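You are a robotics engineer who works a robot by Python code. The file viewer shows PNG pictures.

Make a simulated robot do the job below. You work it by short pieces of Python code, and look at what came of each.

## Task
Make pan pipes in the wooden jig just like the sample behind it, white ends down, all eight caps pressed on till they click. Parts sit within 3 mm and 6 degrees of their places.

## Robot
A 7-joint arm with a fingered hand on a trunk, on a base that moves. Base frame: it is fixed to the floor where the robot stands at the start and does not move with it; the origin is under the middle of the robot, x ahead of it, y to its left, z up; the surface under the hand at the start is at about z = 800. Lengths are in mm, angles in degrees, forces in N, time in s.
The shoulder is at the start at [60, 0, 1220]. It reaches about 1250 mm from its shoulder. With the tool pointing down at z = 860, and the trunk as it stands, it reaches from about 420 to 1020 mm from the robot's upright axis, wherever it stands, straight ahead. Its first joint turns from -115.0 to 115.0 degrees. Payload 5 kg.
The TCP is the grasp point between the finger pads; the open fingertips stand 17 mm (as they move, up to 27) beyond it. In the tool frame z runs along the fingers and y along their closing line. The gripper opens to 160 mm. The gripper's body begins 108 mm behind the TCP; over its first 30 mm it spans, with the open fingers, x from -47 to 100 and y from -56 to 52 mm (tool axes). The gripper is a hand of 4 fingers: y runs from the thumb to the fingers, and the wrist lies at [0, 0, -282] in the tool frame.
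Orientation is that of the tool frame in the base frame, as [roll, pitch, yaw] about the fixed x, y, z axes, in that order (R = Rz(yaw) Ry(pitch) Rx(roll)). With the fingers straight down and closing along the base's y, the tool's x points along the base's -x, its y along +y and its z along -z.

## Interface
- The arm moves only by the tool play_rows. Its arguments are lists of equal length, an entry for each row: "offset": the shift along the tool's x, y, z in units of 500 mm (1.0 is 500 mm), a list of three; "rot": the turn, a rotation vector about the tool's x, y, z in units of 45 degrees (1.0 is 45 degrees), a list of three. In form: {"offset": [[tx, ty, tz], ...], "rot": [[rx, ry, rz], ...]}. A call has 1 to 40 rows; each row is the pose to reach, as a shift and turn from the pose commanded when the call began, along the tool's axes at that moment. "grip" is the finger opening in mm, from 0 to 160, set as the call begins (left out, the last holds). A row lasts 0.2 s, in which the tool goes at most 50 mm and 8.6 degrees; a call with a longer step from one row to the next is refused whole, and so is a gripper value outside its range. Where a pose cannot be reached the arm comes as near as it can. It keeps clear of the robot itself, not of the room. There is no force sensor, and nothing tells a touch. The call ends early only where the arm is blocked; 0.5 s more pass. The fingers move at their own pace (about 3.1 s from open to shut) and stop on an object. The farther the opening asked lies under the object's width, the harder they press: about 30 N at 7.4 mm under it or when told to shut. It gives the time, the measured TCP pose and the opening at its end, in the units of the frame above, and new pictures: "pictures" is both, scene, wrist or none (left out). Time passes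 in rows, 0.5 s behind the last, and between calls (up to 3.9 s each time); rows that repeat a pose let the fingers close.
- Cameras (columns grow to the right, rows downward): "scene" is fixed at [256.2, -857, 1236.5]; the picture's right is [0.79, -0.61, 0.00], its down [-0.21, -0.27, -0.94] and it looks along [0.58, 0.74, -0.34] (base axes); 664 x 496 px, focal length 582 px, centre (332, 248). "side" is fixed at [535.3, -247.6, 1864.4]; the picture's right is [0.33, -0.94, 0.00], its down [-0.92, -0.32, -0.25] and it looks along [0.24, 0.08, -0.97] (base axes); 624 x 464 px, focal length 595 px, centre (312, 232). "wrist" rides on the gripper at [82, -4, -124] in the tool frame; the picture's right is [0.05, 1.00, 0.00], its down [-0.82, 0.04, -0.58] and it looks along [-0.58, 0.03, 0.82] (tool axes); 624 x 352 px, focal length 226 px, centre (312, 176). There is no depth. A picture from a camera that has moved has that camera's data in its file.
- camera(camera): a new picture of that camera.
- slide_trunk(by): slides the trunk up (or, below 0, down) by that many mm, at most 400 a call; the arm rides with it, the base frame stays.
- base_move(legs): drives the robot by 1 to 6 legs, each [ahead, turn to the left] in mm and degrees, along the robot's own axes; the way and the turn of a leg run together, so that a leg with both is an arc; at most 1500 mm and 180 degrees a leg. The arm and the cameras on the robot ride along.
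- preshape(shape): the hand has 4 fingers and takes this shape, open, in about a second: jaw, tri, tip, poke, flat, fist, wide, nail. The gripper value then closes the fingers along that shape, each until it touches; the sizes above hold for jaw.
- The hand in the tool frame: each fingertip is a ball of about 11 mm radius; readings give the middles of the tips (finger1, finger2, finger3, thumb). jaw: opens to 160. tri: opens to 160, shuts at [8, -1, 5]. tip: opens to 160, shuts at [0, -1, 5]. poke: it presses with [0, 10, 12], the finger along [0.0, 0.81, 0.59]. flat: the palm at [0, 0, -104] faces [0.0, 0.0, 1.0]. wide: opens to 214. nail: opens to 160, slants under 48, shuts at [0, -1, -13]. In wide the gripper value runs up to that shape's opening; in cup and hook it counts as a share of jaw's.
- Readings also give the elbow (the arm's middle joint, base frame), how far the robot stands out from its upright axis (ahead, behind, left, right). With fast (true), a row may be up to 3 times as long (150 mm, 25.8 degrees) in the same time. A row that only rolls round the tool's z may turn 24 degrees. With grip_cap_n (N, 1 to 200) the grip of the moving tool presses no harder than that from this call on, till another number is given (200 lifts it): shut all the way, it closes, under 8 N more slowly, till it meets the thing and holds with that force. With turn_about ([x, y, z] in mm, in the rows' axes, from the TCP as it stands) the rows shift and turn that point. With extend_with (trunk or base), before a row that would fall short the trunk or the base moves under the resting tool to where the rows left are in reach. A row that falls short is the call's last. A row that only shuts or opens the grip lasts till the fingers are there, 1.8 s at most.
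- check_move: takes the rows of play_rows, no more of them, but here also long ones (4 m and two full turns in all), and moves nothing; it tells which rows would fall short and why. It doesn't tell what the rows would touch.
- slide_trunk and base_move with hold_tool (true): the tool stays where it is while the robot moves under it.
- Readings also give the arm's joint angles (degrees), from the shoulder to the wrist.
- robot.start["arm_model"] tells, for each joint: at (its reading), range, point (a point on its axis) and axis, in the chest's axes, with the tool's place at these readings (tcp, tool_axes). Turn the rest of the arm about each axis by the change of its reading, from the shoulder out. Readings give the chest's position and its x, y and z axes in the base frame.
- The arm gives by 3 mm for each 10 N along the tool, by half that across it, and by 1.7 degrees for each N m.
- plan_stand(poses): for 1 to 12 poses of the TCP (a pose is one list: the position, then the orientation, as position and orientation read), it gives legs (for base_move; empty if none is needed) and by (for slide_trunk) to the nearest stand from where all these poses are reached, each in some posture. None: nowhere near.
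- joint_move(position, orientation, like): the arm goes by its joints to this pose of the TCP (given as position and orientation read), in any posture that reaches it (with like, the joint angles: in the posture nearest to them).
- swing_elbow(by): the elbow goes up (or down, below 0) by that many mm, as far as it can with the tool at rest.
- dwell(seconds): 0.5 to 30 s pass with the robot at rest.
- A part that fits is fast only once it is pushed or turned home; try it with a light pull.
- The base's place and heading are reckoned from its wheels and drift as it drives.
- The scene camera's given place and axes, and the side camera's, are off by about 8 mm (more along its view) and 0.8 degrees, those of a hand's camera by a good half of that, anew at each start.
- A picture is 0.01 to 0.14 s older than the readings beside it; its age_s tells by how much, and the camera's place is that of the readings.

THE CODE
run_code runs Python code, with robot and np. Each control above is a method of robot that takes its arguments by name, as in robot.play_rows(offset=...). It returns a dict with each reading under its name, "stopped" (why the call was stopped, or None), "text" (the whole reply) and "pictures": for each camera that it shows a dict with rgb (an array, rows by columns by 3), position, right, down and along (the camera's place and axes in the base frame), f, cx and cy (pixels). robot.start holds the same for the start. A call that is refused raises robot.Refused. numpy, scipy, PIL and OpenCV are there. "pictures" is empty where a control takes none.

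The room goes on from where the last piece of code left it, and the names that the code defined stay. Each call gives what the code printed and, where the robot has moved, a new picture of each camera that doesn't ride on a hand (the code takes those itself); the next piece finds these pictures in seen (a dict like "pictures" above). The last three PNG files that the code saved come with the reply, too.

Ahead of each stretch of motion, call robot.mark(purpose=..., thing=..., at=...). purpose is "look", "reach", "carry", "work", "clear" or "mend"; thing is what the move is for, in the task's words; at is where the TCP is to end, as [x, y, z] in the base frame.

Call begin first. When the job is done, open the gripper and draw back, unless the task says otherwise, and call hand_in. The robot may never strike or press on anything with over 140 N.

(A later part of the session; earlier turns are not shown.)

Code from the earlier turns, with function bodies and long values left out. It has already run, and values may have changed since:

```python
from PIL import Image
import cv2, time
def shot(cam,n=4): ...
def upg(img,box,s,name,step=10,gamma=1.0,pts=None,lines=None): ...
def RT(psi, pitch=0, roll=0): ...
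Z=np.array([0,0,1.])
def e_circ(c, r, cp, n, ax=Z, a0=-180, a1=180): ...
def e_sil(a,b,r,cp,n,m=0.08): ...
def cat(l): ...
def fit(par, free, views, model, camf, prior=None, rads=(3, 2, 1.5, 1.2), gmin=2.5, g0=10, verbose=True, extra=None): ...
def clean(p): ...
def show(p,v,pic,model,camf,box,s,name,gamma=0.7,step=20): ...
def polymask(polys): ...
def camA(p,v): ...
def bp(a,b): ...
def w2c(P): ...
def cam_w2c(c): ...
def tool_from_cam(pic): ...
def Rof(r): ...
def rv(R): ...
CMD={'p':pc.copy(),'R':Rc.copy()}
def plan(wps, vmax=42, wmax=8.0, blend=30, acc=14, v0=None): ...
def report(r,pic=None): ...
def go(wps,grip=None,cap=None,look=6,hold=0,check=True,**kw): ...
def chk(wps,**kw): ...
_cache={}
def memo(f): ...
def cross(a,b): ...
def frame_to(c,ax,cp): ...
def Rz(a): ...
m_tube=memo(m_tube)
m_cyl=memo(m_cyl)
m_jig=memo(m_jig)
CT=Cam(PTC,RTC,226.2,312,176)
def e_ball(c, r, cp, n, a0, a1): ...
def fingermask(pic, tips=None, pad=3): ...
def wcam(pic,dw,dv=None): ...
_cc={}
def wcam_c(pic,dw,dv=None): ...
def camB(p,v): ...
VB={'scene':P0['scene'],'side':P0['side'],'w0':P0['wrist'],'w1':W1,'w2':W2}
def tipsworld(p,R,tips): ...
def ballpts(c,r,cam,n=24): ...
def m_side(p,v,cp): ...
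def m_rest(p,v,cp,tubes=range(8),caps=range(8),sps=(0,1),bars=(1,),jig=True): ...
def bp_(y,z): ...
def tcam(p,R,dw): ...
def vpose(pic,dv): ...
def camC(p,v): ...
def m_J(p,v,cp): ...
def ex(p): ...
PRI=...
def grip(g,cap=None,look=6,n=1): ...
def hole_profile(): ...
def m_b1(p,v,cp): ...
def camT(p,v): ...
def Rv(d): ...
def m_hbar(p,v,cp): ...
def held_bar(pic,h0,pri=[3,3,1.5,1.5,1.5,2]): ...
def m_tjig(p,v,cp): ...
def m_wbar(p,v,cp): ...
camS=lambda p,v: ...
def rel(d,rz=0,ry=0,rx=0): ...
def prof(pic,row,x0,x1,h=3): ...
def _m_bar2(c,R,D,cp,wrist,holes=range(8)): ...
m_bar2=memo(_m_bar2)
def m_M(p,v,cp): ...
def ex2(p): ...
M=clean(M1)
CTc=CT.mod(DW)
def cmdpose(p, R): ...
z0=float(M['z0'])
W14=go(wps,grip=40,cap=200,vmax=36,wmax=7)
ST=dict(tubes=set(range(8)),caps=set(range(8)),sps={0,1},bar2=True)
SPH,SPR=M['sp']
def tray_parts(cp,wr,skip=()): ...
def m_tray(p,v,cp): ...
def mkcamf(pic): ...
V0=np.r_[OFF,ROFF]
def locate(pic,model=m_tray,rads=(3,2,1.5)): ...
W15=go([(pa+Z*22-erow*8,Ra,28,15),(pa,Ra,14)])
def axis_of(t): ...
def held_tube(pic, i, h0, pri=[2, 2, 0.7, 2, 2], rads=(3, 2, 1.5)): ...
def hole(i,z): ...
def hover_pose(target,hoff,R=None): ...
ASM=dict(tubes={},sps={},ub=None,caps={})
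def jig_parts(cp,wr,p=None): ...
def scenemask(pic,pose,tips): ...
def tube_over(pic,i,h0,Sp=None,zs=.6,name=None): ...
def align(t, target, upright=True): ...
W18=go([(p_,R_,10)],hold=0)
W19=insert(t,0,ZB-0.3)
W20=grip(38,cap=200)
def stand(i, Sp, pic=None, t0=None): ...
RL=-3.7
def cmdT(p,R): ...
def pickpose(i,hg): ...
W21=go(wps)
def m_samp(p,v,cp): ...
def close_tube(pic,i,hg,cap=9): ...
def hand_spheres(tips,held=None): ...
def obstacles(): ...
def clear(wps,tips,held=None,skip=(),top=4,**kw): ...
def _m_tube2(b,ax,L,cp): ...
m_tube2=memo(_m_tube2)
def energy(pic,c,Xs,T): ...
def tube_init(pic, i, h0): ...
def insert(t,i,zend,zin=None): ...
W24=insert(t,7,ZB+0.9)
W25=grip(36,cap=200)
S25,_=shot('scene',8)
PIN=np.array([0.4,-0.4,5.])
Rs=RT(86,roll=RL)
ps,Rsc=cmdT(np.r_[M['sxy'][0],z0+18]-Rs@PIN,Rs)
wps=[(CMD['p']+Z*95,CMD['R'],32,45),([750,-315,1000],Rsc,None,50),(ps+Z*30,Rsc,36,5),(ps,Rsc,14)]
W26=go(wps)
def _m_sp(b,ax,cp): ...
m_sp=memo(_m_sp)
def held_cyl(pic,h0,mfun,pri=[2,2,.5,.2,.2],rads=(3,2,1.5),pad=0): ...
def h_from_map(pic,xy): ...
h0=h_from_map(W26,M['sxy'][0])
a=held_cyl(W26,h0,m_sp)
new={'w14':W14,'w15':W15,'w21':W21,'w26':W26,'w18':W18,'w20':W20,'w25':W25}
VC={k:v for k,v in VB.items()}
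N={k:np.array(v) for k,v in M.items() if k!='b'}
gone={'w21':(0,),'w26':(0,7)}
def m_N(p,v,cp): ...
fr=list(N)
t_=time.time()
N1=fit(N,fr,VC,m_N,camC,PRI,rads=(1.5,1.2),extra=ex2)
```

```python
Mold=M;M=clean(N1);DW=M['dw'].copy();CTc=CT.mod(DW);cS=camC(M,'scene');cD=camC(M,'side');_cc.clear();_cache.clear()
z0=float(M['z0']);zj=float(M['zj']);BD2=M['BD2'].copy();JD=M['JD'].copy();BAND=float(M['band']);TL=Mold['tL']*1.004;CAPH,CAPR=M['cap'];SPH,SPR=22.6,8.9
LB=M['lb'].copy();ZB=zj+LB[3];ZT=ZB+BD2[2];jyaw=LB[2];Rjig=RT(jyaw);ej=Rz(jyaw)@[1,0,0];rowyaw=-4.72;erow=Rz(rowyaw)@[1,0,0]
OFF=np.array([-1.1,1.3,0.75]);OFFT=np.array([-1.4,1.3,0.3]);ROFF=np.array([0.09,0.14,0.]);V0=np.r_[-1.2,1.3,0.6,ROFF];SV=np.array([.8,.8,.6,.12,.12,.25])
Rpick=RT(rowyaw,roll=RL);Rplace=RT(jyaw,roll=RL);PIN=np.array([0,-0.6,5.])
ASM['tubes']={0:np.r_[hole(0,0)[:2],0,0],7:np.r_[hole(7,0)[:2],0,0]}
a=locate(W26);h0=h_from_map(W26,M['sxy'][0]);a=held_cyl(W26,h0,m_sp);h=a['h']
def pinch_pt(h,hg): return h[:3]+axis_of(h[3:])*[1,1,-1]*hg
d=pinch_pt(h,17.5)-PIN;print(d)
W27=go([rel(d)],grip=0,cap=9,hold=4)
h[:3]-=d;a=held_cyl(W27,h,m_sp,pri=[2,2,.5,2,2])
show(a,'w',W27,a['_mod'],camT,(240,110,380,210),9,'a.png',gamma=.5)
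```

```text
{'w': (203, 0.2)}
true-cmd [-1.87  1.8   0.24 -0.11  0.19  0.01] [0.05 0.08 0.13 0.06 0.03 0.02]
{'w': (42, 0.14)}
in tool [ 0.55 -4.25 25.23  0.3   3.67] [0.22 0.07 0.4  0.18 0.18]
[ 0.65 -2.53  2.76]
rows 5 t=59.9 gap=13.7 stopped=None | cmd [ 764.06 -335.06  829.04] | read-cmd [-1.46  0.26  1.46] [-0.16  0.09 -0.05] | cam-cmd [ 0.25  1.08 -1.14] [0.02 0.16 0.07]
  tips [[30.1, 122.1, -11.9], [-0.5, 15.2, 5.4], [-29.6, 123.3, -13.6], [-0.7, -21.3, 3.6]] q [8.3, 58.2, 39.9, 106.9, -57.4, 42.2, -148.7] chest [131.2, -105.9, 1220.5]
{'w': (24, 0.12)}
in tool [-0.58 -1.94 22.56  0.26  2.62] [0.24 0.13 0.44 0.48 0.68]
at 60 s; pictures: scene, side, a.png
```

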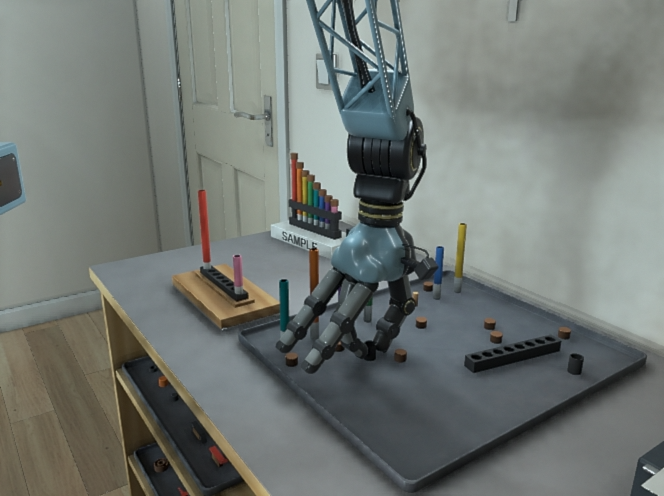

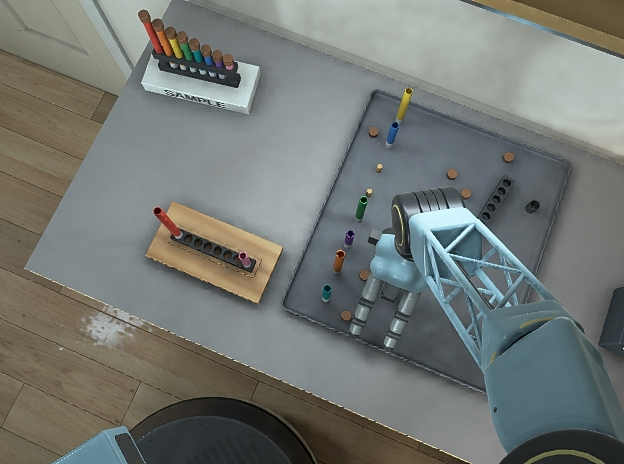

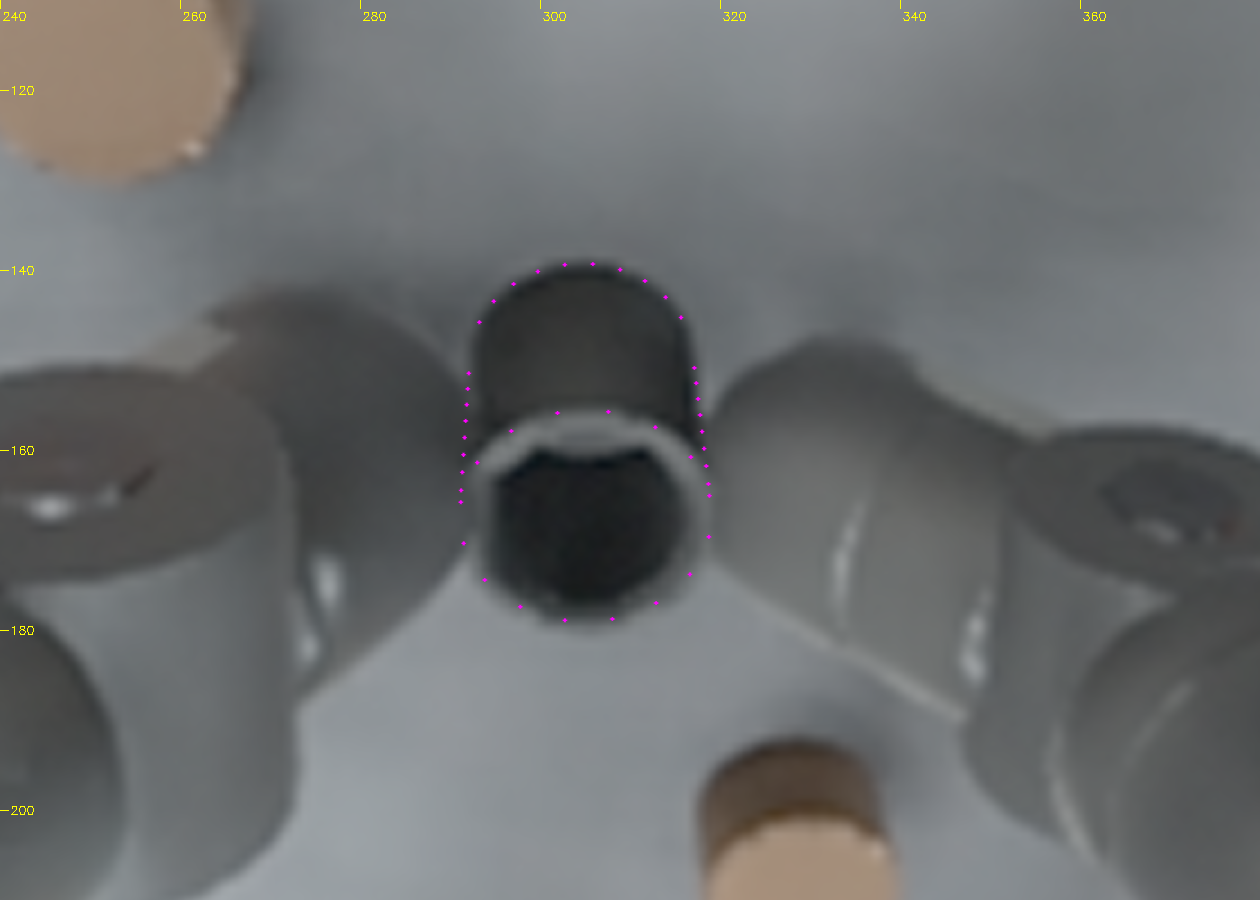

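```python
def _m_sp(b,ax,cp):
    b=np.asarray(b,float);t=b+ax*SPH;near=np.linalg.norm(cp-t)<330
    l=[e_sil(b,t,SPR,cp,8,0.12),e_circ(b,SPR,cp,12,ax,-70,70),e_circ(t,SPR,cp,8,ax,-70,70),e_circ(t,SPR,cp,6,ax,130,230)]
    if near: l.append(e_circ(t,7.15,cp,10,ax,50,140));l.append(e_circ(t,7.15,cp,10,ax,220,310))
    return l,[('cyl',b,t,SPR)]
m_sp=memo(_m_sp);_cache.clear()
a=held_cyl(W27,a['h'],m_sp,pri=[2,2,.5,2,2]);hs=a['h']
ST['sps'].discard(0)
ZF=ZB+0.8   # tubes' feet
def ttop(i): t=ASM['tubes'][i];return np.r_[t[:2],ZF]+axis_of(t[2:])*TL[i]
ph,Rh=hover_pose(ttop(0)+Z*13,hs[:3],Rplace)
wps=[(CMD['p']+Z*150,CMD['R'],34,60),([715,-130,1035],Rh,None,60),(ph+Z*12,Rh,32,8),(ph,Rh,12)]
c=clear(wps,W27['r']['fingertips'],held=(hs[:3]-[0,0,7],hs[:3]-[0,0,15],9))
assert c>5
robot.mark(purpose='carry',thing='first spacer',at=list(ph-Z*130))
W28=go(wps)
def ring_over(pic,i,h0,mfun,Sp=None,hp=[1.5,1.5,.5,2,2],name='a.png',tp=[.35,.35,1.2,1.2],pad=0,rads=(2.5,1.8,1.3),wbox=(250,90,360,210)):
    pic['mask']=fingermask(pic,pad=pad);_cc.clear()
    if Sp is None: Sp,_=shot('scene',8)
    pic['S']=Sp;Sp['mask']=scenemask(Sp,vpose(pic,V0),pic['r']['fingertips']);t0=ASM['tubes'].pop(i)
    def mod(p,v,cp):
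        P_,R=vpose(pic,p['v']);h=p['h'];l,s=jig_parts(cp,v[0]=='w',p);t=p['t']
        l1,s1=m_tube2(np.r_[t[:2],ZF],axis_of(t[2:]),TL[i],cp)
        l2,s2=mfun(P_+R@h[:3],R@(axis_of(h[3:])*[1,1,-1]),cp);return (*cat(l+l1+l2),s+s1+s2)
    cf=mkcamf(pic)
    try:
        a=fit({'v':V0,'h':h0,'t':t0},['v','h','t'],{'w':pic,'s':Sp},mod,cf,{'v':(V0,SV),'h':(h0,hp),'t':(np.r_[hole(i,0)[:2],0,0],tp)},rads=rads)
        P_,R=vpose(pic,a['v']);h=a['h'];b=P_+R@h[:3];ax=R@(axis_of(h[3:])*[1,1,-1]);pic['v']=a['v'];pic['pose']=(P_,R)
        q=cS.proj(b);o1=show(a,'w',pic,mod,cf,wbox,7,None)
        hh=o1.shape[0]/14;o2=show(a,'s',Sp,mod,cf,(q[0]-22,q[1]-hh/2,q[0]+22,q[1]+hh/2+.2),14,None)[:o1.shape[0]]
        Image.fromarray(np.hstack([o1,o2])).save(name);t0=a['t']
    finally: ASM['tubes'][i]=t0
    Rj=Rz(jyaw);top=ttop(i);print('true-cmd',a['v'],'held',h,'sd',a['_sd']['h'])
    print('tube top rel hole',(Rj.T@(top-hole(i,0)))[:2],'| ring bottom rel tube top (along,across,up)',Rj.T@(b-top),'lean',np.degrees(Rj.T@ax)[:2])
    return dict(b=b,ax=ax,h=h,v=a['v'],P=P_,R=R,top=top)
a=held_cyl(W28,hs,m_sp,pri=[2,2,.5,2,2]);hs=a['h']
t=ring_over(W28,0,hs,m_sp)
```

```text
{'w': (37, 0.07)}
in tool [-0.66 -1.9  22.7   0.17  2.25] [0.23 0.11 0.42 0.41 0.43]
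rows 18 [('jig red', (7.8, 'held', 18.0)), ('cap0', (11.1, 'f3', 0.0)), ('cap2', (12.4, 'thumb', 0.0)), ('tray orange', (25.1, 'held', 7.5))]
rows 18 t=63.9 gap=14.3 stopped=None | cmd [ 708.66   46.05 1022.58] | read-cmd [-1.26  2.35  3.22] [-0.02  0.05 -0.07] | cam-cmd [0.34 2.77 0.91] [ 0.1  -0.   -0.03]
  tips [[29.8, 100.5, 3.0], [-0.5, 15.2, 5.4], [-29.8, 103.1, 2.0], [0.6, -20.2, 3.8]] q [-16.0, 39.8, 55.2, 115.6, -40.4, 50.3, -120.2] chest [131.4, -105.8, 1220.2]
{'w': (34, 0.49)}
in tool [-0.85 -2.1  22.6  -1.24  4.57] [0.29 0.14 0.47 0.65 0.62]
{'w': (254, 0.32), 's': (344, 0.21)}
true-cmd [-1.01  2.1   1.11  0.12  0.13 -0.04] held [-0.64 -2.13 21.85 -1.24  5.59] sd [0.24 0.13 0.31 0.6  0.65]
tube top rel hole [ 0.61 -0.06] | ring bottom rel tube top (along,across,up) [ 0.19 -0.25 14.19] lean [1.21 1.9 ]
at 64 s; pictures: scene, side, a.png
```

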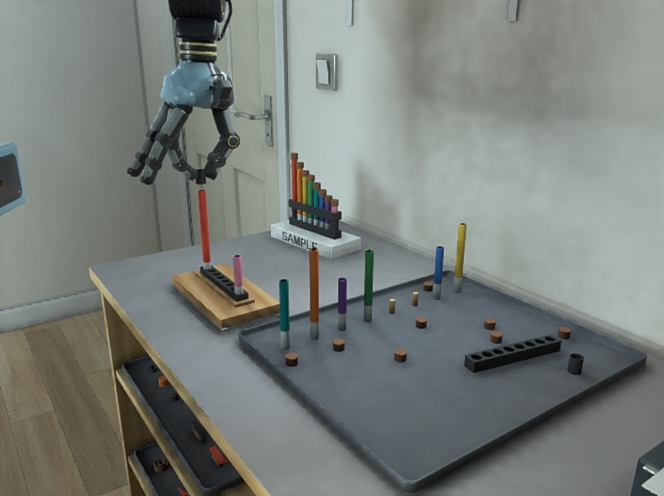

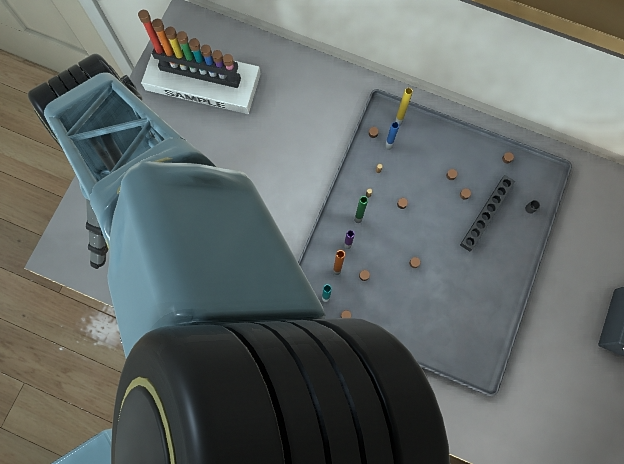

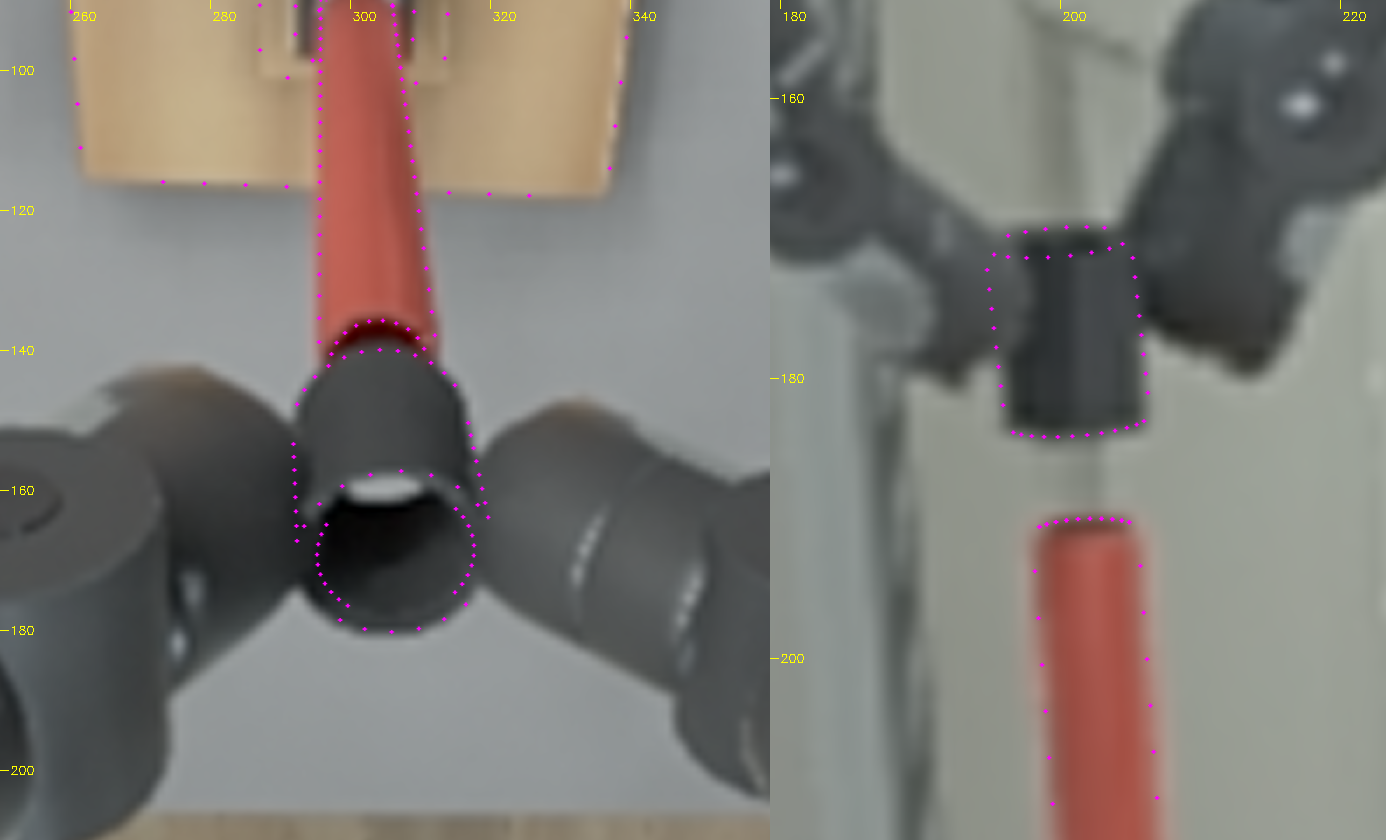

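```python
p1,R1=align(t,t['top']+Z*4,upright=False)
W29=go([(p1,R1,9,1),(p1-Z*22,R1,4.5)])
S29,_=shot('scene',6)
o1=upg(W29['avg'],(250,90,360,210),7,None,gamma=.6);o2=upg(S29['avg'],(180,165,225,225),14,None,gamma=.6)
Image.fromarray(np.hstack([o1,o2])).save('a.png')
```

```text
rows 7 t=65.7 gap=14.3 stopped=None | cmd [708.39  45.88 990.39] | read-cmd [-0.09  2.42  1.31] [-0.02  0.05  0.03] | cam-cmd [1.09 3.11 0.33] [ 0.19  0.01 -0.03]
  tips [[29.8, 100.5, 3.0], [-0.5, 15.2, 5.4], [-29.8, 103.1, 2.0], [0.6, -20.2, 3.8]] q [-18.0, 42.2, 52.4, 116.1, -43.3, 47.6, -118.4] chest [131.4, -105.6, 1220.2]
at 66 s; pictures: scene, side, a.png
```

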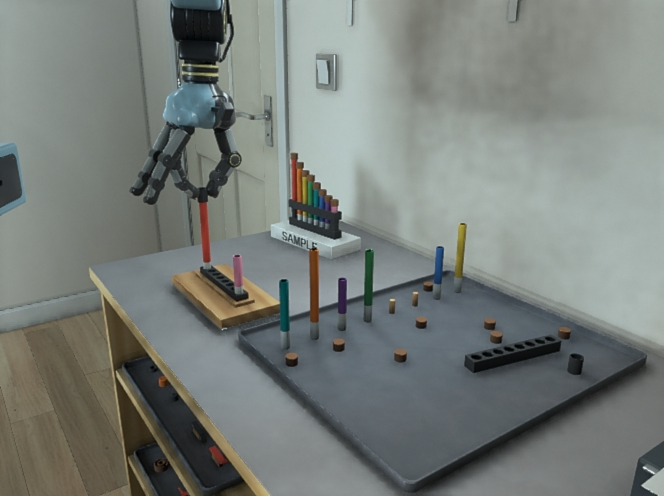

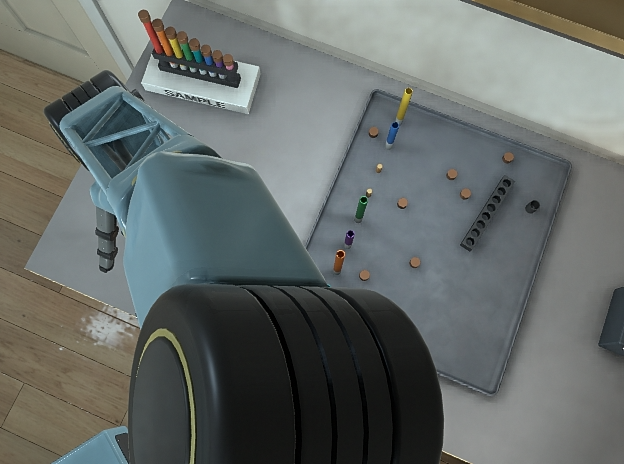

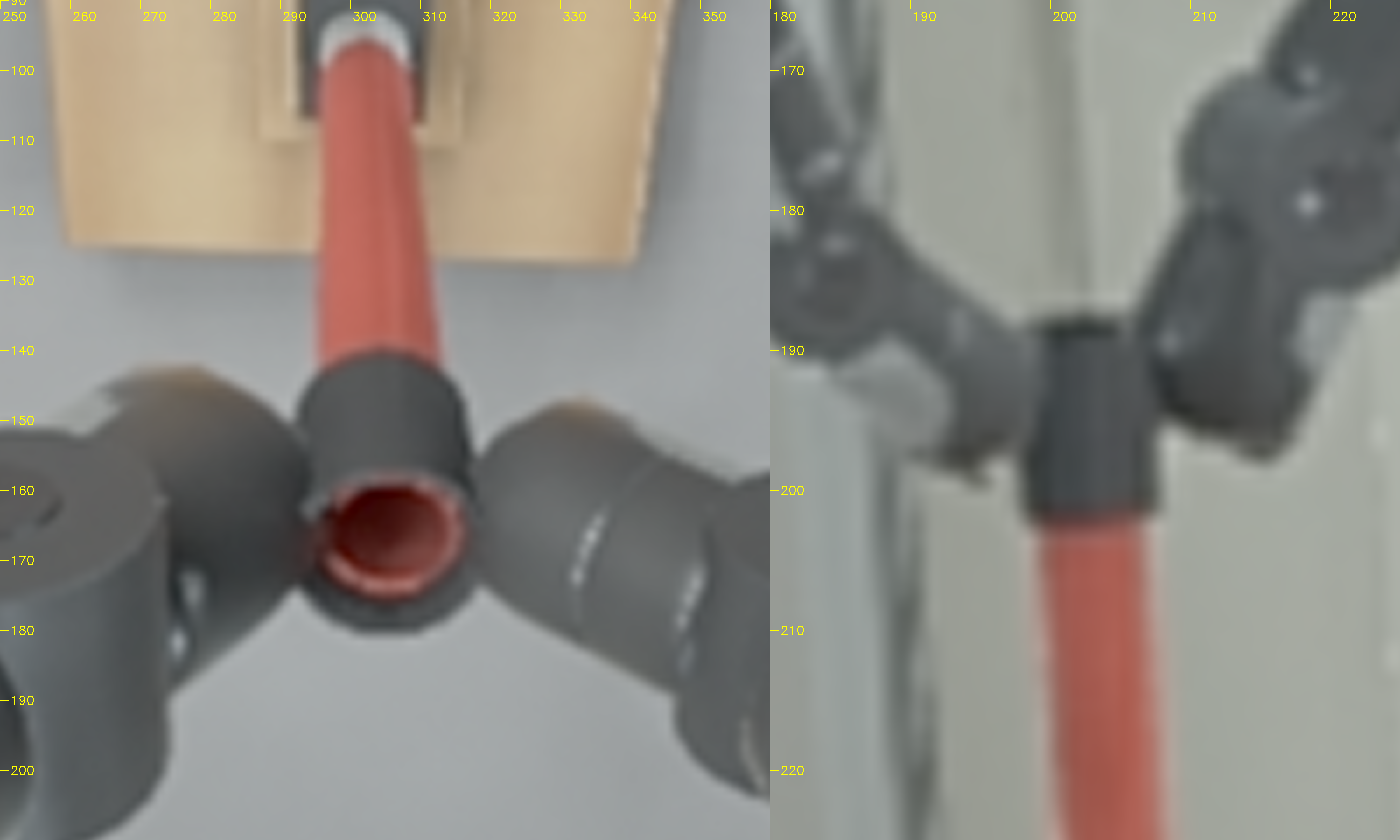

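```python
zt=ttop(0)[2]-97-0.6
W30=go([(np.r_[CMD['p'][:2]-ej[:2]*0.3,zt],CMD['R'],22)],look=0)
robot.mark(purpose='clear',thing='first spacer',at=list(CMD['p']))
W31=grip(36,cap=200)
S31,_=shot('scene',6)
o1=upg(W31['avg'],(250,90,360,210),7,None,gamma=.6);o2=upg(S31['avg'],(180,225,225,285),14,None,gamma=.6)
Image.fromarray(np.hstack([o1,o2])).save('a.png')
ASM['sps'][0]=hole(0,0)[:2]
Rs=RT(40,roll=RL);ps,Rsc=cmdT(np.r_[M['sxy'][1],z0+17.5]-Rs@PIN,Rs)
wps=[(CMD['p']-ej*60+Z*70,CMD['R'],30,30),([745,-200,1010],RT(75,roll=RL),None,50),([880,-440,985],RT(48,roll=RL),None,70),(ps+Z*45,Rsc,36,25),(ps,Rsc,14)]
chk(wps);c=clear(wps,W31['r']['fingertips'],top=6)
```

```text
rows 6 t=67.4 gap=14.3 stopped=None | cmd [708.37  45.58 889.96] | read-cmd [-1.87  4.02  4.74] [ 0.06 -0.16 -0.07]
  tips [[29.8, 100.5, 3.0], [-0.5, 15.2, 5.4], [-29.0, 103.9, 1.1], [0.6, -20.2, 3.8]] q [-24.3, 49.6, 43.5, 116.2, -51.9, 39.7, -112.3] chest [131.1, -105.7, 1220.2]
t=69.1 gap=36.5 stopped=None | cmd [708.37  45.58 889.96] | read-cmd [-1.77  3.92  4.74] [ 0.06 -0.16 -0.07] | cam-cmd [-0.79  3.75  1.71] [ 0.16 -0.05 -0.01]
  tips [[30.0, 124.1, -14.4], [-0.3, 28.2, 6.2], [-30.2, 124.3, -14.5], [0.0, -31.7, 3.2]] q [-24.2, 49.6, 43.5, 116.2, -51.9, 39.7, -112.2] chest [131.3, -105.7, 1220.2]
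24 every row is in reach
fingertips at the last pose, as now bent (base frame): [[857.0, -465.0, 852.0], [941.0, -518.0, 826.0], [903.0, -426.0, 852.0], [979.0, -563.0, 824.0]]
rows 24 [('jig red', (3.5, 'palm', 0.0)), ('bar2', (3.6, 'f3', 24.0)), ('sp1', (8.3, 'f2', 24.0)), ('cap6', (24.2, 'f3', 24.0)), ('tray orange', (35.6, 'f2', 10.0)), ('jig pink', (54.5, 'f2', 5.5))]
at 69 s; pictures: scene, side, a.png
```

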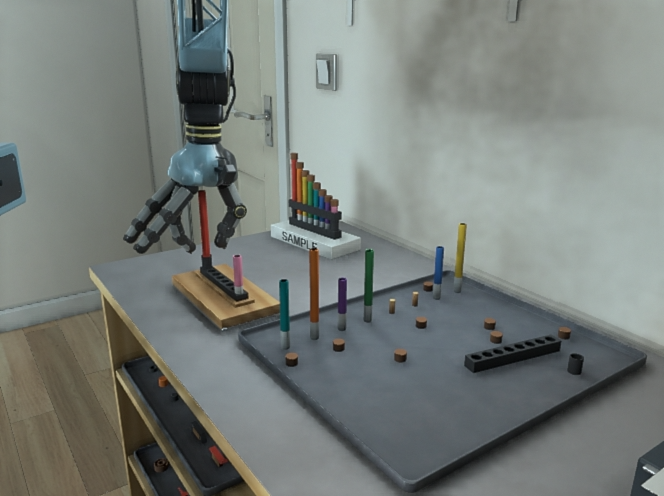

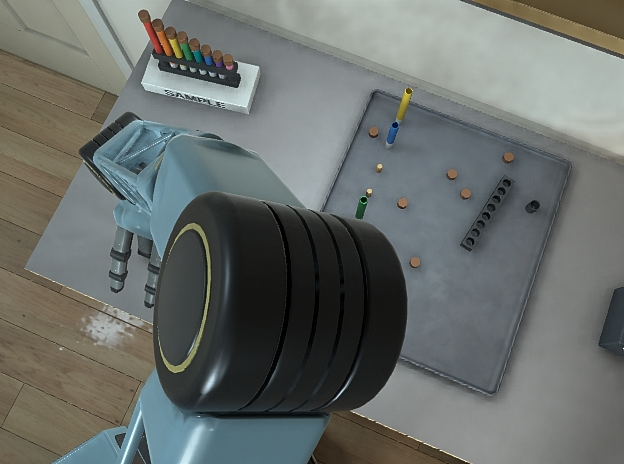

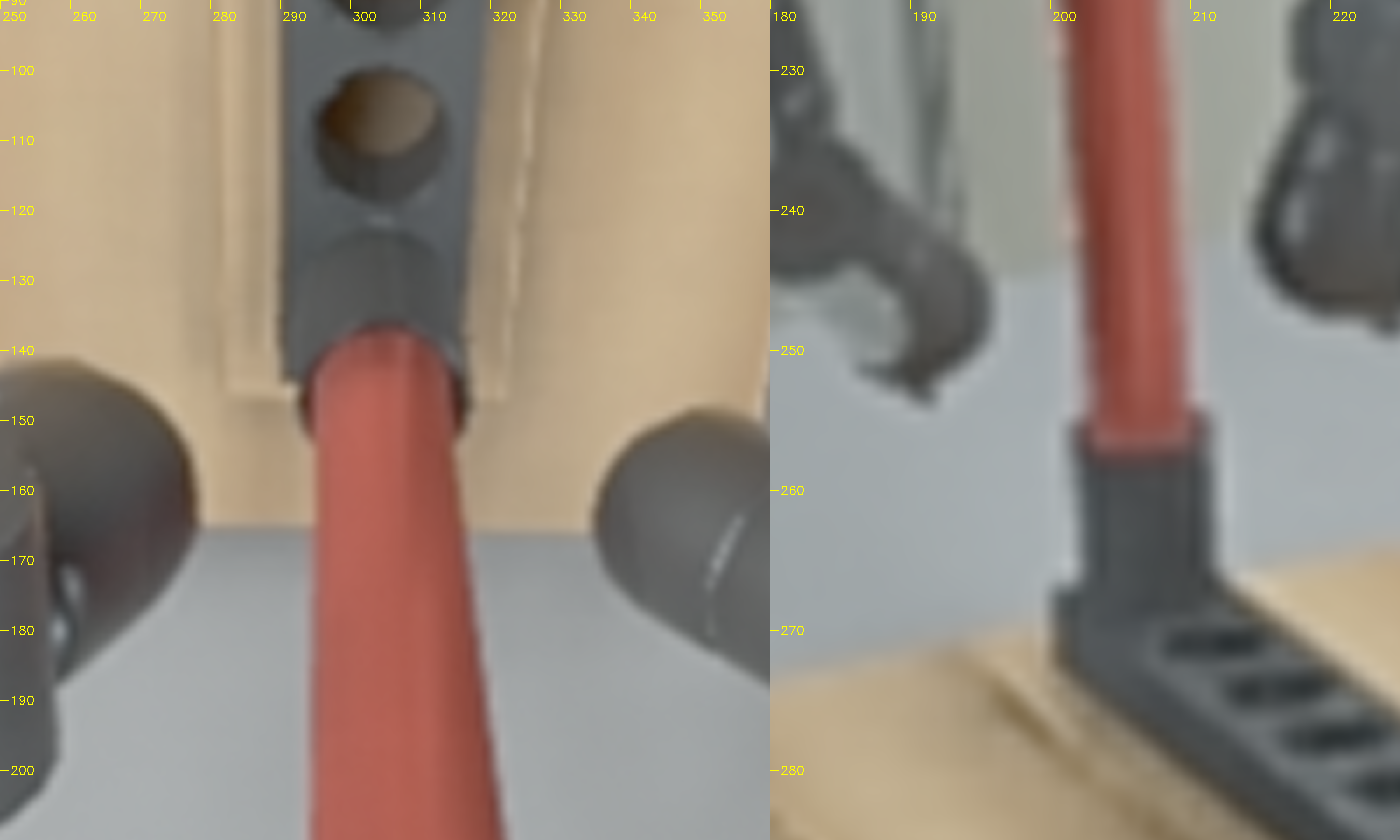

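```python
Rs=RT(62,roll=RL);ps,Rsc=cmdT(np.r_[M['sxy'][1],z0+17.5]-Rs@PIN,Rs)
wps=[(CMD['p']+Z*22,CMD['R'],16,8),(CMD['p']-ej*70+Z*85,CMD['R'],32,30),([745,-200,1010],RT(80,roll=RL),None,50),([880,-440,985],RT(66,roll=RL),None,70),(ps+Z*45,Rsc,36,25),(ps,Rsc,14)]
chk(wps);c=clear(wps,W31['r']['fingertips'],top=6)
off,rot,_,_=plan(wps);assert 'every row' in robot.check_move(offset=off,rot=rot)['text']
robot.mark(purpose='reach',thing='second spacer',at=list(ps))
W32=go(wps)
a=locate(W32);h0=h_from_map(W32,M['sxy'][1]);print(h0);a=held_cyl(W32,h0,m_sp);h=a['h']
d=pinch_pt(h,17.5)-PIN;print(d)
show(a,'w',W32,a['_mod'],camT,(240,110,380,210),9,'a.png',gamma=.5)
```

```text
25 every row is in reach
fingertips at the last pose, as now bent (base frame): [[836.0, -509.0, 852.0], [934.0, -526.0, 826.0], [864.0, -456.0, 852.0], [986.0, -554.0, 824.0]]
rows 25 [('bar2', (-0.9, 'f3', 25.0)), ('jig red', (3.5, 'palm', 0.0)), ('sp1', (8.3, 'f2', 25.0)), ('tray orange', (35.4, 'f2', 10.75)), ('cap6', (61.0, 'f3', 25.0)), ('jig pink', (63.3, 'f2', 6.5))]
rows 25 t=74.6 gap=36.5 stopped=None | cmd [ 959.78 -540.87  828.83] | read-cmd [-0.48  1.87  0.67] [0.04 0.05 0.2 ] | cam-cmd [ 1.4   3.36 -0.98] [ 0.15 -0.01  0.44]
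  tips [[29.6, 123.1, -13.3], [-0.3, 28.2, 6.2], [-30.1, 124.5, -15.2], [0.0, -31.7, 3.2]] q [3.1, 77.6, 39.6, 51.8, -43.0, 66.1, -161.2] chest [131.3, -106.0, 1220.5]
{'w': (256, 0.22)}
true-cmd [-0.9   2.36  0.63  0.2   0.09  0.4 ] [0.08 0.11 0.14 0.04 0.05 0.03]
[ 1.22 -1.8  22.78 -0.13  3.7 ]
{'w': (59, 0.23)}
in tool [ 1.62 -2.14 22.57 -0.25  3.68] [0.22 0.07 0.38 0.18 0.17]
[ 1.54 -0.41  0.11]
at 75 s; pictures: scene, side, a.png
```

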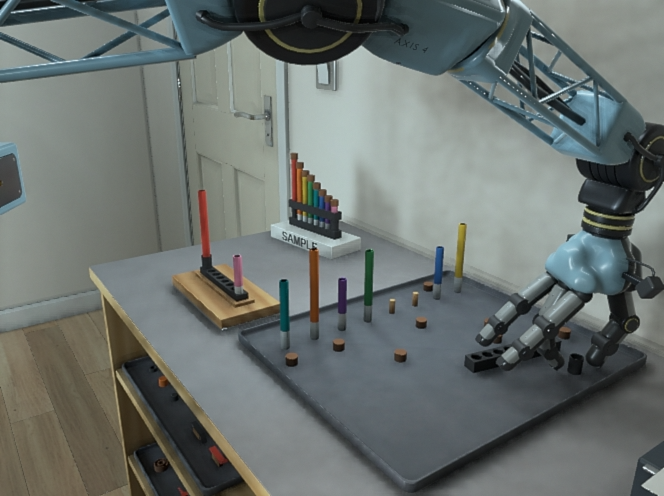

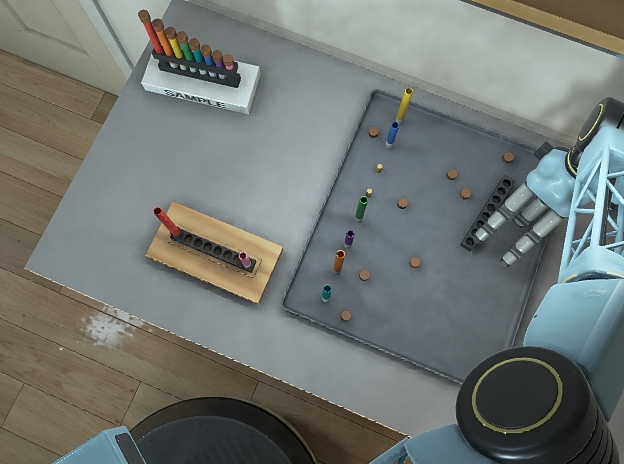

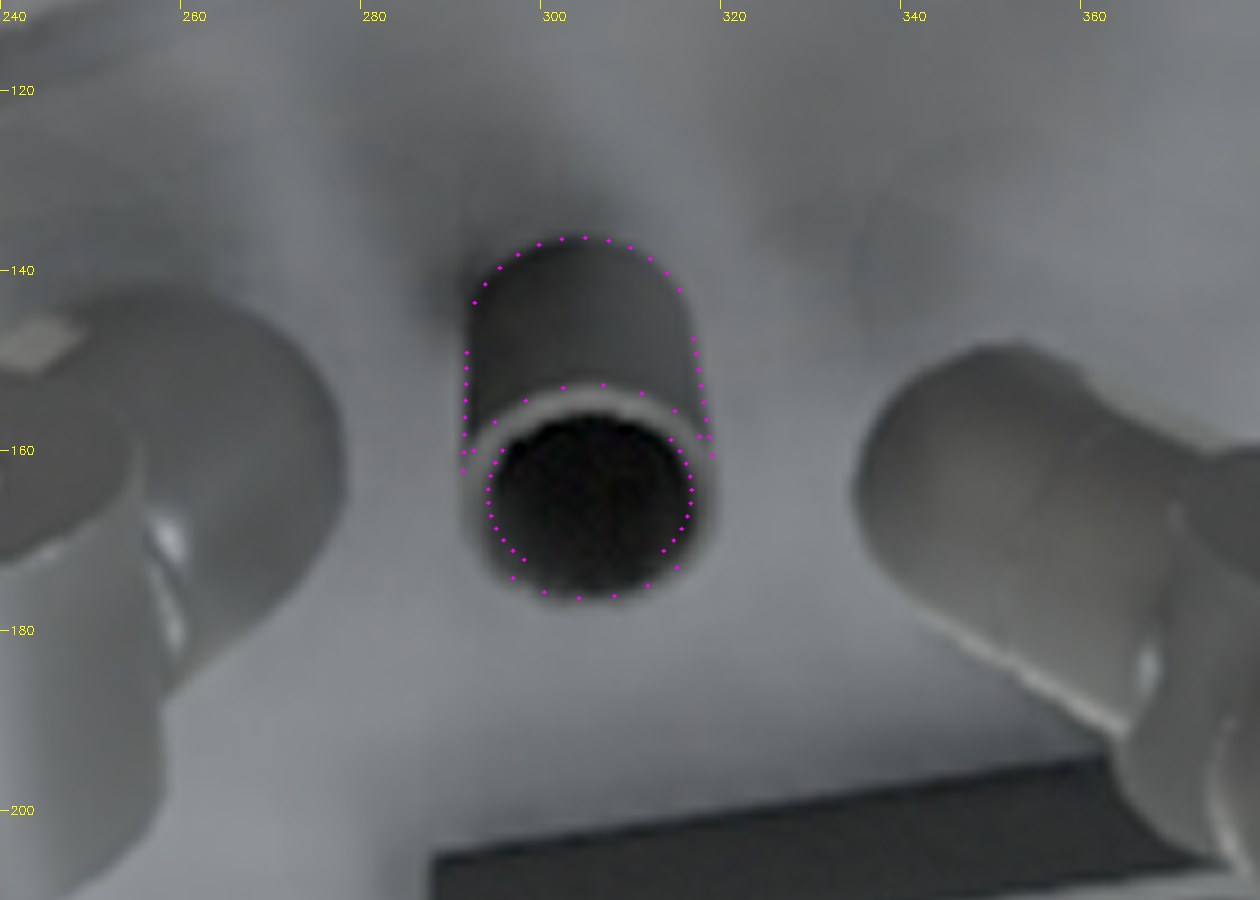

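```python
d=d-[0.35,0,0]
r=go([rel(d)],grip=10,cap=9,hold=4,look=0);h[:3]-=d
assert 11<r['finger_gap']<19
ST['sps'].discard(1);hs=np.array([-0.3,-2.0,22.5,0,3.3])
ph,Rh=hover_pose(ttop(7)+Z*13,hs[:3],Rplace)
wps=[(CMD['p']+Z*70,CMD['R'],30,35),([790,-340,1010],RT(72,roll=RL),None,70),([715,-170,1008],Rh,None,50),(ph+Z*14,Rh,30,10),(ph,Rh,12)]
c=clear(wps,r['fingertips'],held=(hs[:3]-[0,0,7],hs[:3]-[0,0,15],9),skip=('bar2',))
assert c>5
robot.mark(purpose='carry',thing='second spacer',at=list(ph-Z*75))
W34=go(wps)
a=held_cyl(W34,hs,m_sp,pri=[2,2,.5,1.5,1]);hs=a['h']
t=ring_over(W34,7,hs,m_sp,hp=[1.5,1.5,.5,1.5,.7])
```

```text
rows 5 t=76.0 gap=17.4 stopped=None | cmd [ 959.58 -542.11  828.7 ] | read-cmd [0.22 1.91 1.3 ] [0.04 0.05 0.2 ]
  tips [[30.3, 117.0, -8.7], [-0.3, 15.2, 5.2], [-29.8, 119.1, -9.7], [0.0, -21.0, 4.1]] q [3.2, 77.6, 39.6, 51.9, -43.1, 66.0, -161.2] chest [131.3, -105.9, 1220.5]
rows 20 [('jig pink', (7.8, 'held', 20.0)), ('tray orange', (30.2, 'held', 13.0)), ('cap6', (62.2, 'f3', 0.0)), ('wall', (73.2, 'thumb', 2.0))]
rows 20 t=80.5 gap=16.2 stopped=None | cmd [697.4  -85.82 940.9 ] | read-cmd [-2.5   1.32  3.6 ] [-0.22  0.07 -0.07] | cam-cmd [-1.73  2.43  0.56] [-0.13  0.04  0.  ]
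  tips [[30.6, 95.0, 5.0], [-0.3, 15.2, 5.2], [-29.9, 95.2, 3.8], [0.1, -19.8, 3.0]] q [-7.0, 42.7, 47.7, 122.5, -48.8, 41.0, -125.8] chest [131.0, -105.7, 1221.9]
{'w': (34, 0.2)}
in tool [-0.38 -2.93 22.2  -0.71  4.67] [0.26 0.13 0.43 0.49 0.5 ]
{'w': (329, 0.27), 's': (297, 0.25)}
true-cmd [-2.65  1.12  1.77 -0.03  0.07 -0.16] held [ 0.2  -2.97 21.07 -0.57  4.86] sd [0.2  0.12 0.26 0.46 0.44]
tube top rel hole [0.07 0.7 ] | ring bottom rel tube top (along,across,up) [-0.93 -0.25 15.39] lean [0.69 1.23]
at 81 s; pictures: scene, side, a.png
```

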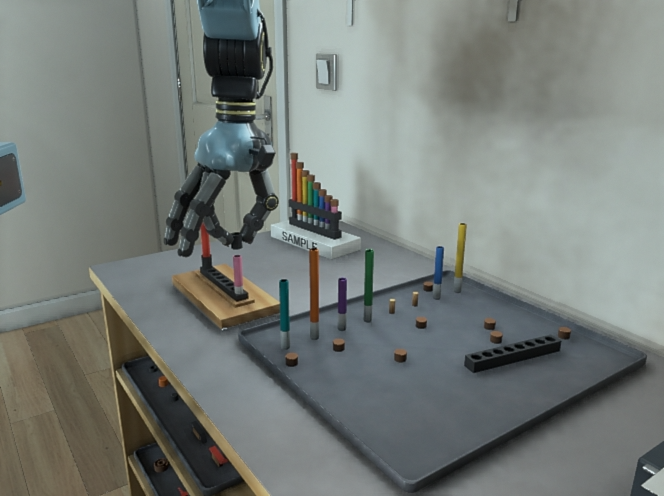

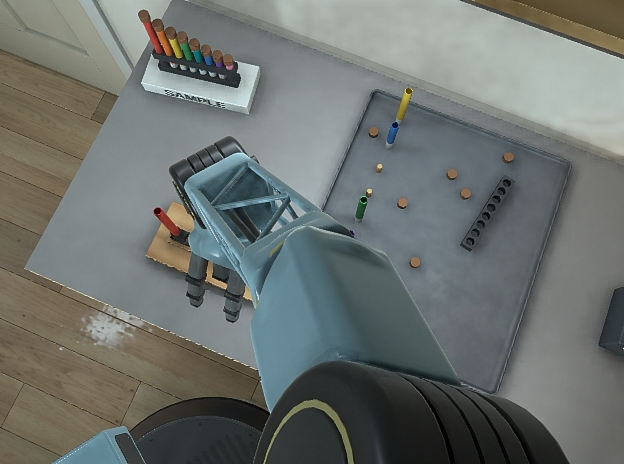

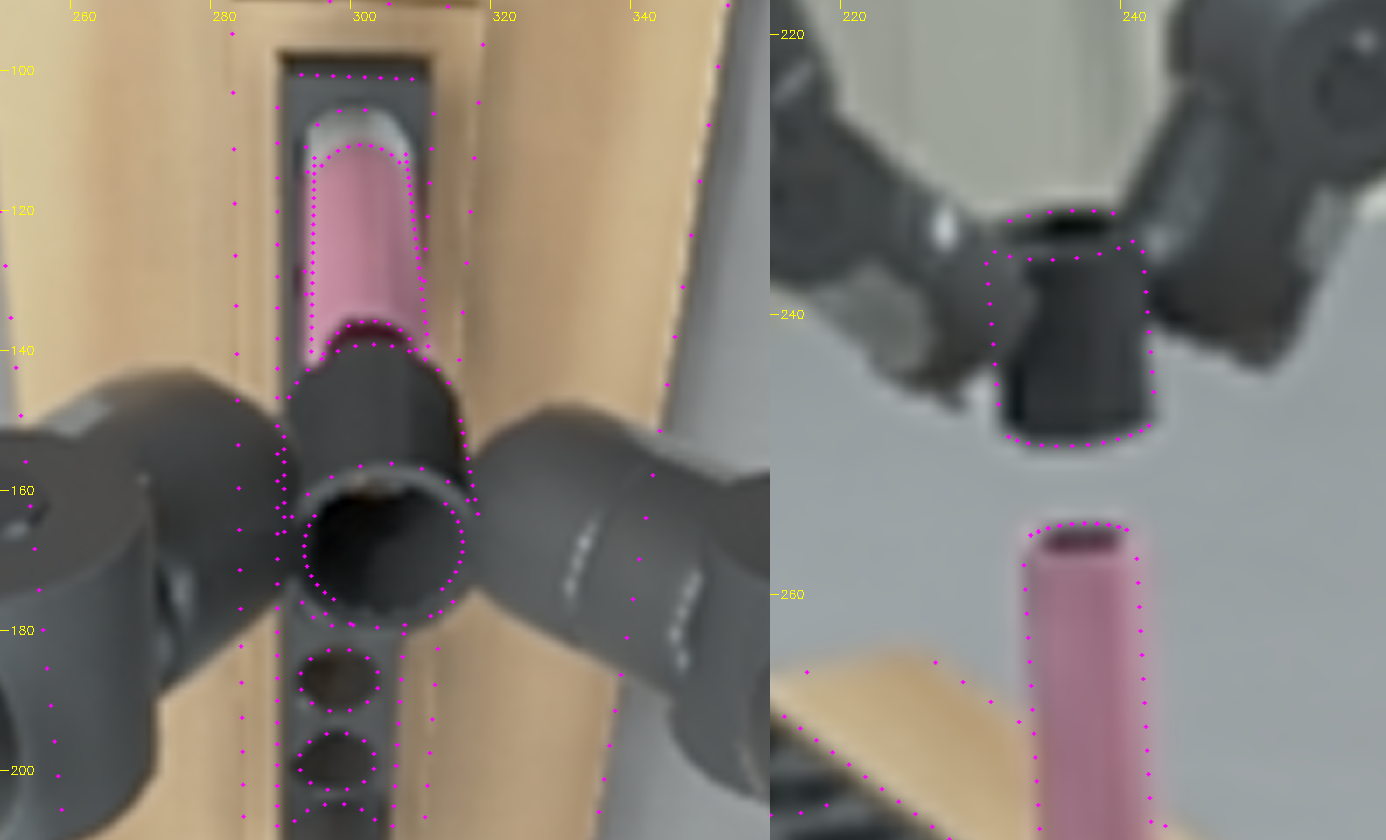

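```python
p1,R1=align(t,t['top']+Z*4+ej*-0.2,upright=False)
W35=go([(p1,R1,8)])
t=ring_over(W35,7,t['h'],m_sp,hp=[.5,.5,.5,.7,.7],tp=[.35,.35,.6,.6])
```

```text
rows 2 t=81.4 gap=16.2 stopped=None | cmd [697.2  -85.07 929.51] | read-cmd [-2.8  -0.13  1.99] [-0.13 -0.04  0.03] | cam-cmd [-1.18  3.19  2.03] [-0.08  0.09 -0.05]
  tips [[30.6, 95.0, 5.0], [-0.3, 15.2, 5.2], [-29.9, 95.2, 3.8], [0.1, -19.8, 3.0]] q [-7.9, 43.6, 46.6, 122.4, -50.0, 40.1, -124.9] chest [131.1, -105.7, 1221.9]
{'w': (295, 0.22), 's': (279, 0.26)}
true-cmd [-2.12  0.7   1.45 -0.02  0.18 -0.02] held [ 0.22 -2.96 20.92 -0.41  4.96] sd [0.17 0.11 0.27 0.37 0.42]
tube top rel hole [-0.58  1.27] | ring bottom rel tube top (along,across,up) [ 0.06 -1.1   3.83] lean [0.52 1.23]
at 81 s; pictures: scene, side, a.png
```

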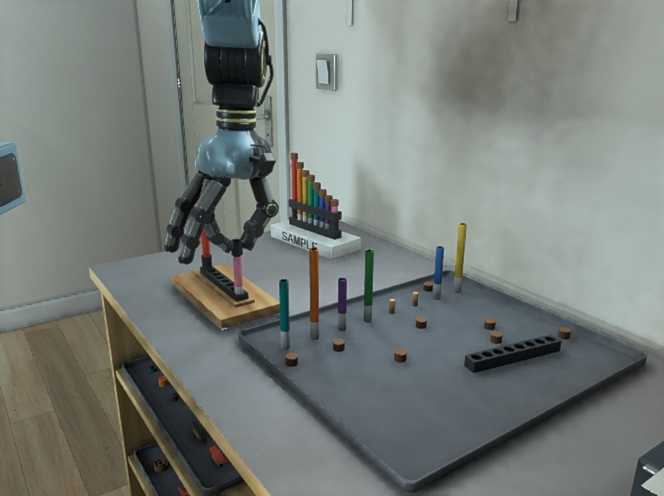

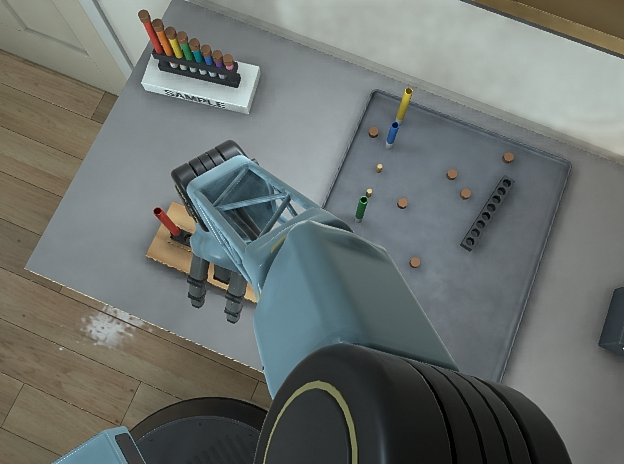

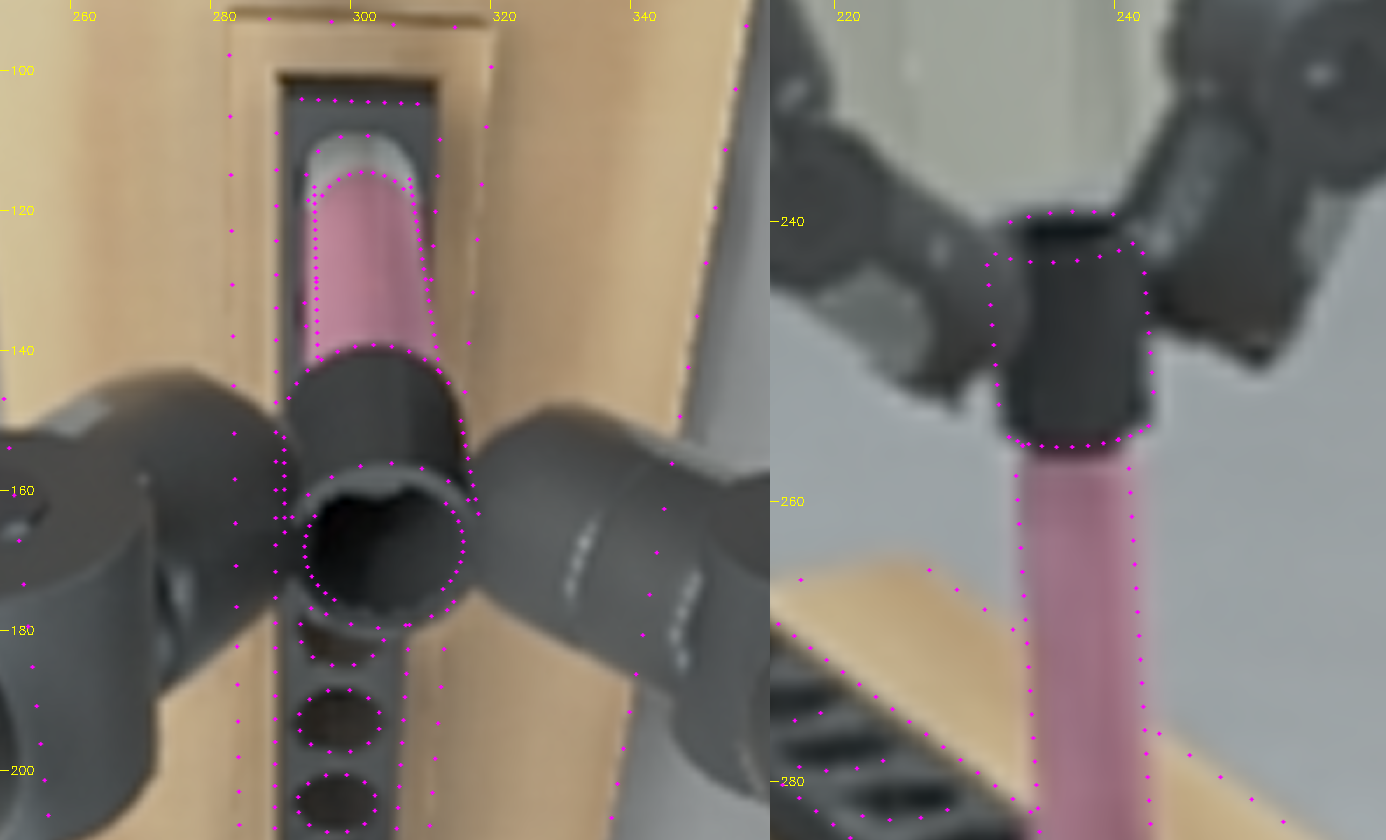

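```python
en=Rz(jyaw)@[0,1,0]
p1=CMD['p']+en*0.35+ej*0.15-Z*2;R1=CMD['R']
dz=t['b'][2]-2-(ZT+2.0)
W36=go([(p1,R1,4,.3),(p1-Z*12,R1,4.5,0),(p1-Z*dz-en*0.3,R1,18)])
S36,_=shot('scene',6)
o1=upg(W36['avg'],(250,90,360,210),7,None,gamma=.6);o2=upg(S36['avg'],(215,245,260,305),14,None,gamma=.6)
Image.fromarray(np.hstack([o1,o2])).save('a.png')
```

```text
rows 7 t=83.2 gap=16.2 stopped=None | cmd [697.17 -84.92 863.72] | read-cmd [-2.27  0.22  1.58] [-0.11  0.16 -0.07] | cam-cmd [-0.41  1.35 -0.53] [-0.12  0.14 -0.  ]
  tips [[30.6, 95.0, 5.0], [-0.3, 15.2, 5.2], [-29.9, 95.2, 3.8], [0.1, -19.8, 3.0]] q [-12.9, 49.2, 39.7, 121.6, -56.8, 34.9, -119.8] chest [131.2, -105.7, 1221.9]
at 83 s; pictures: scene, side, a.png
```

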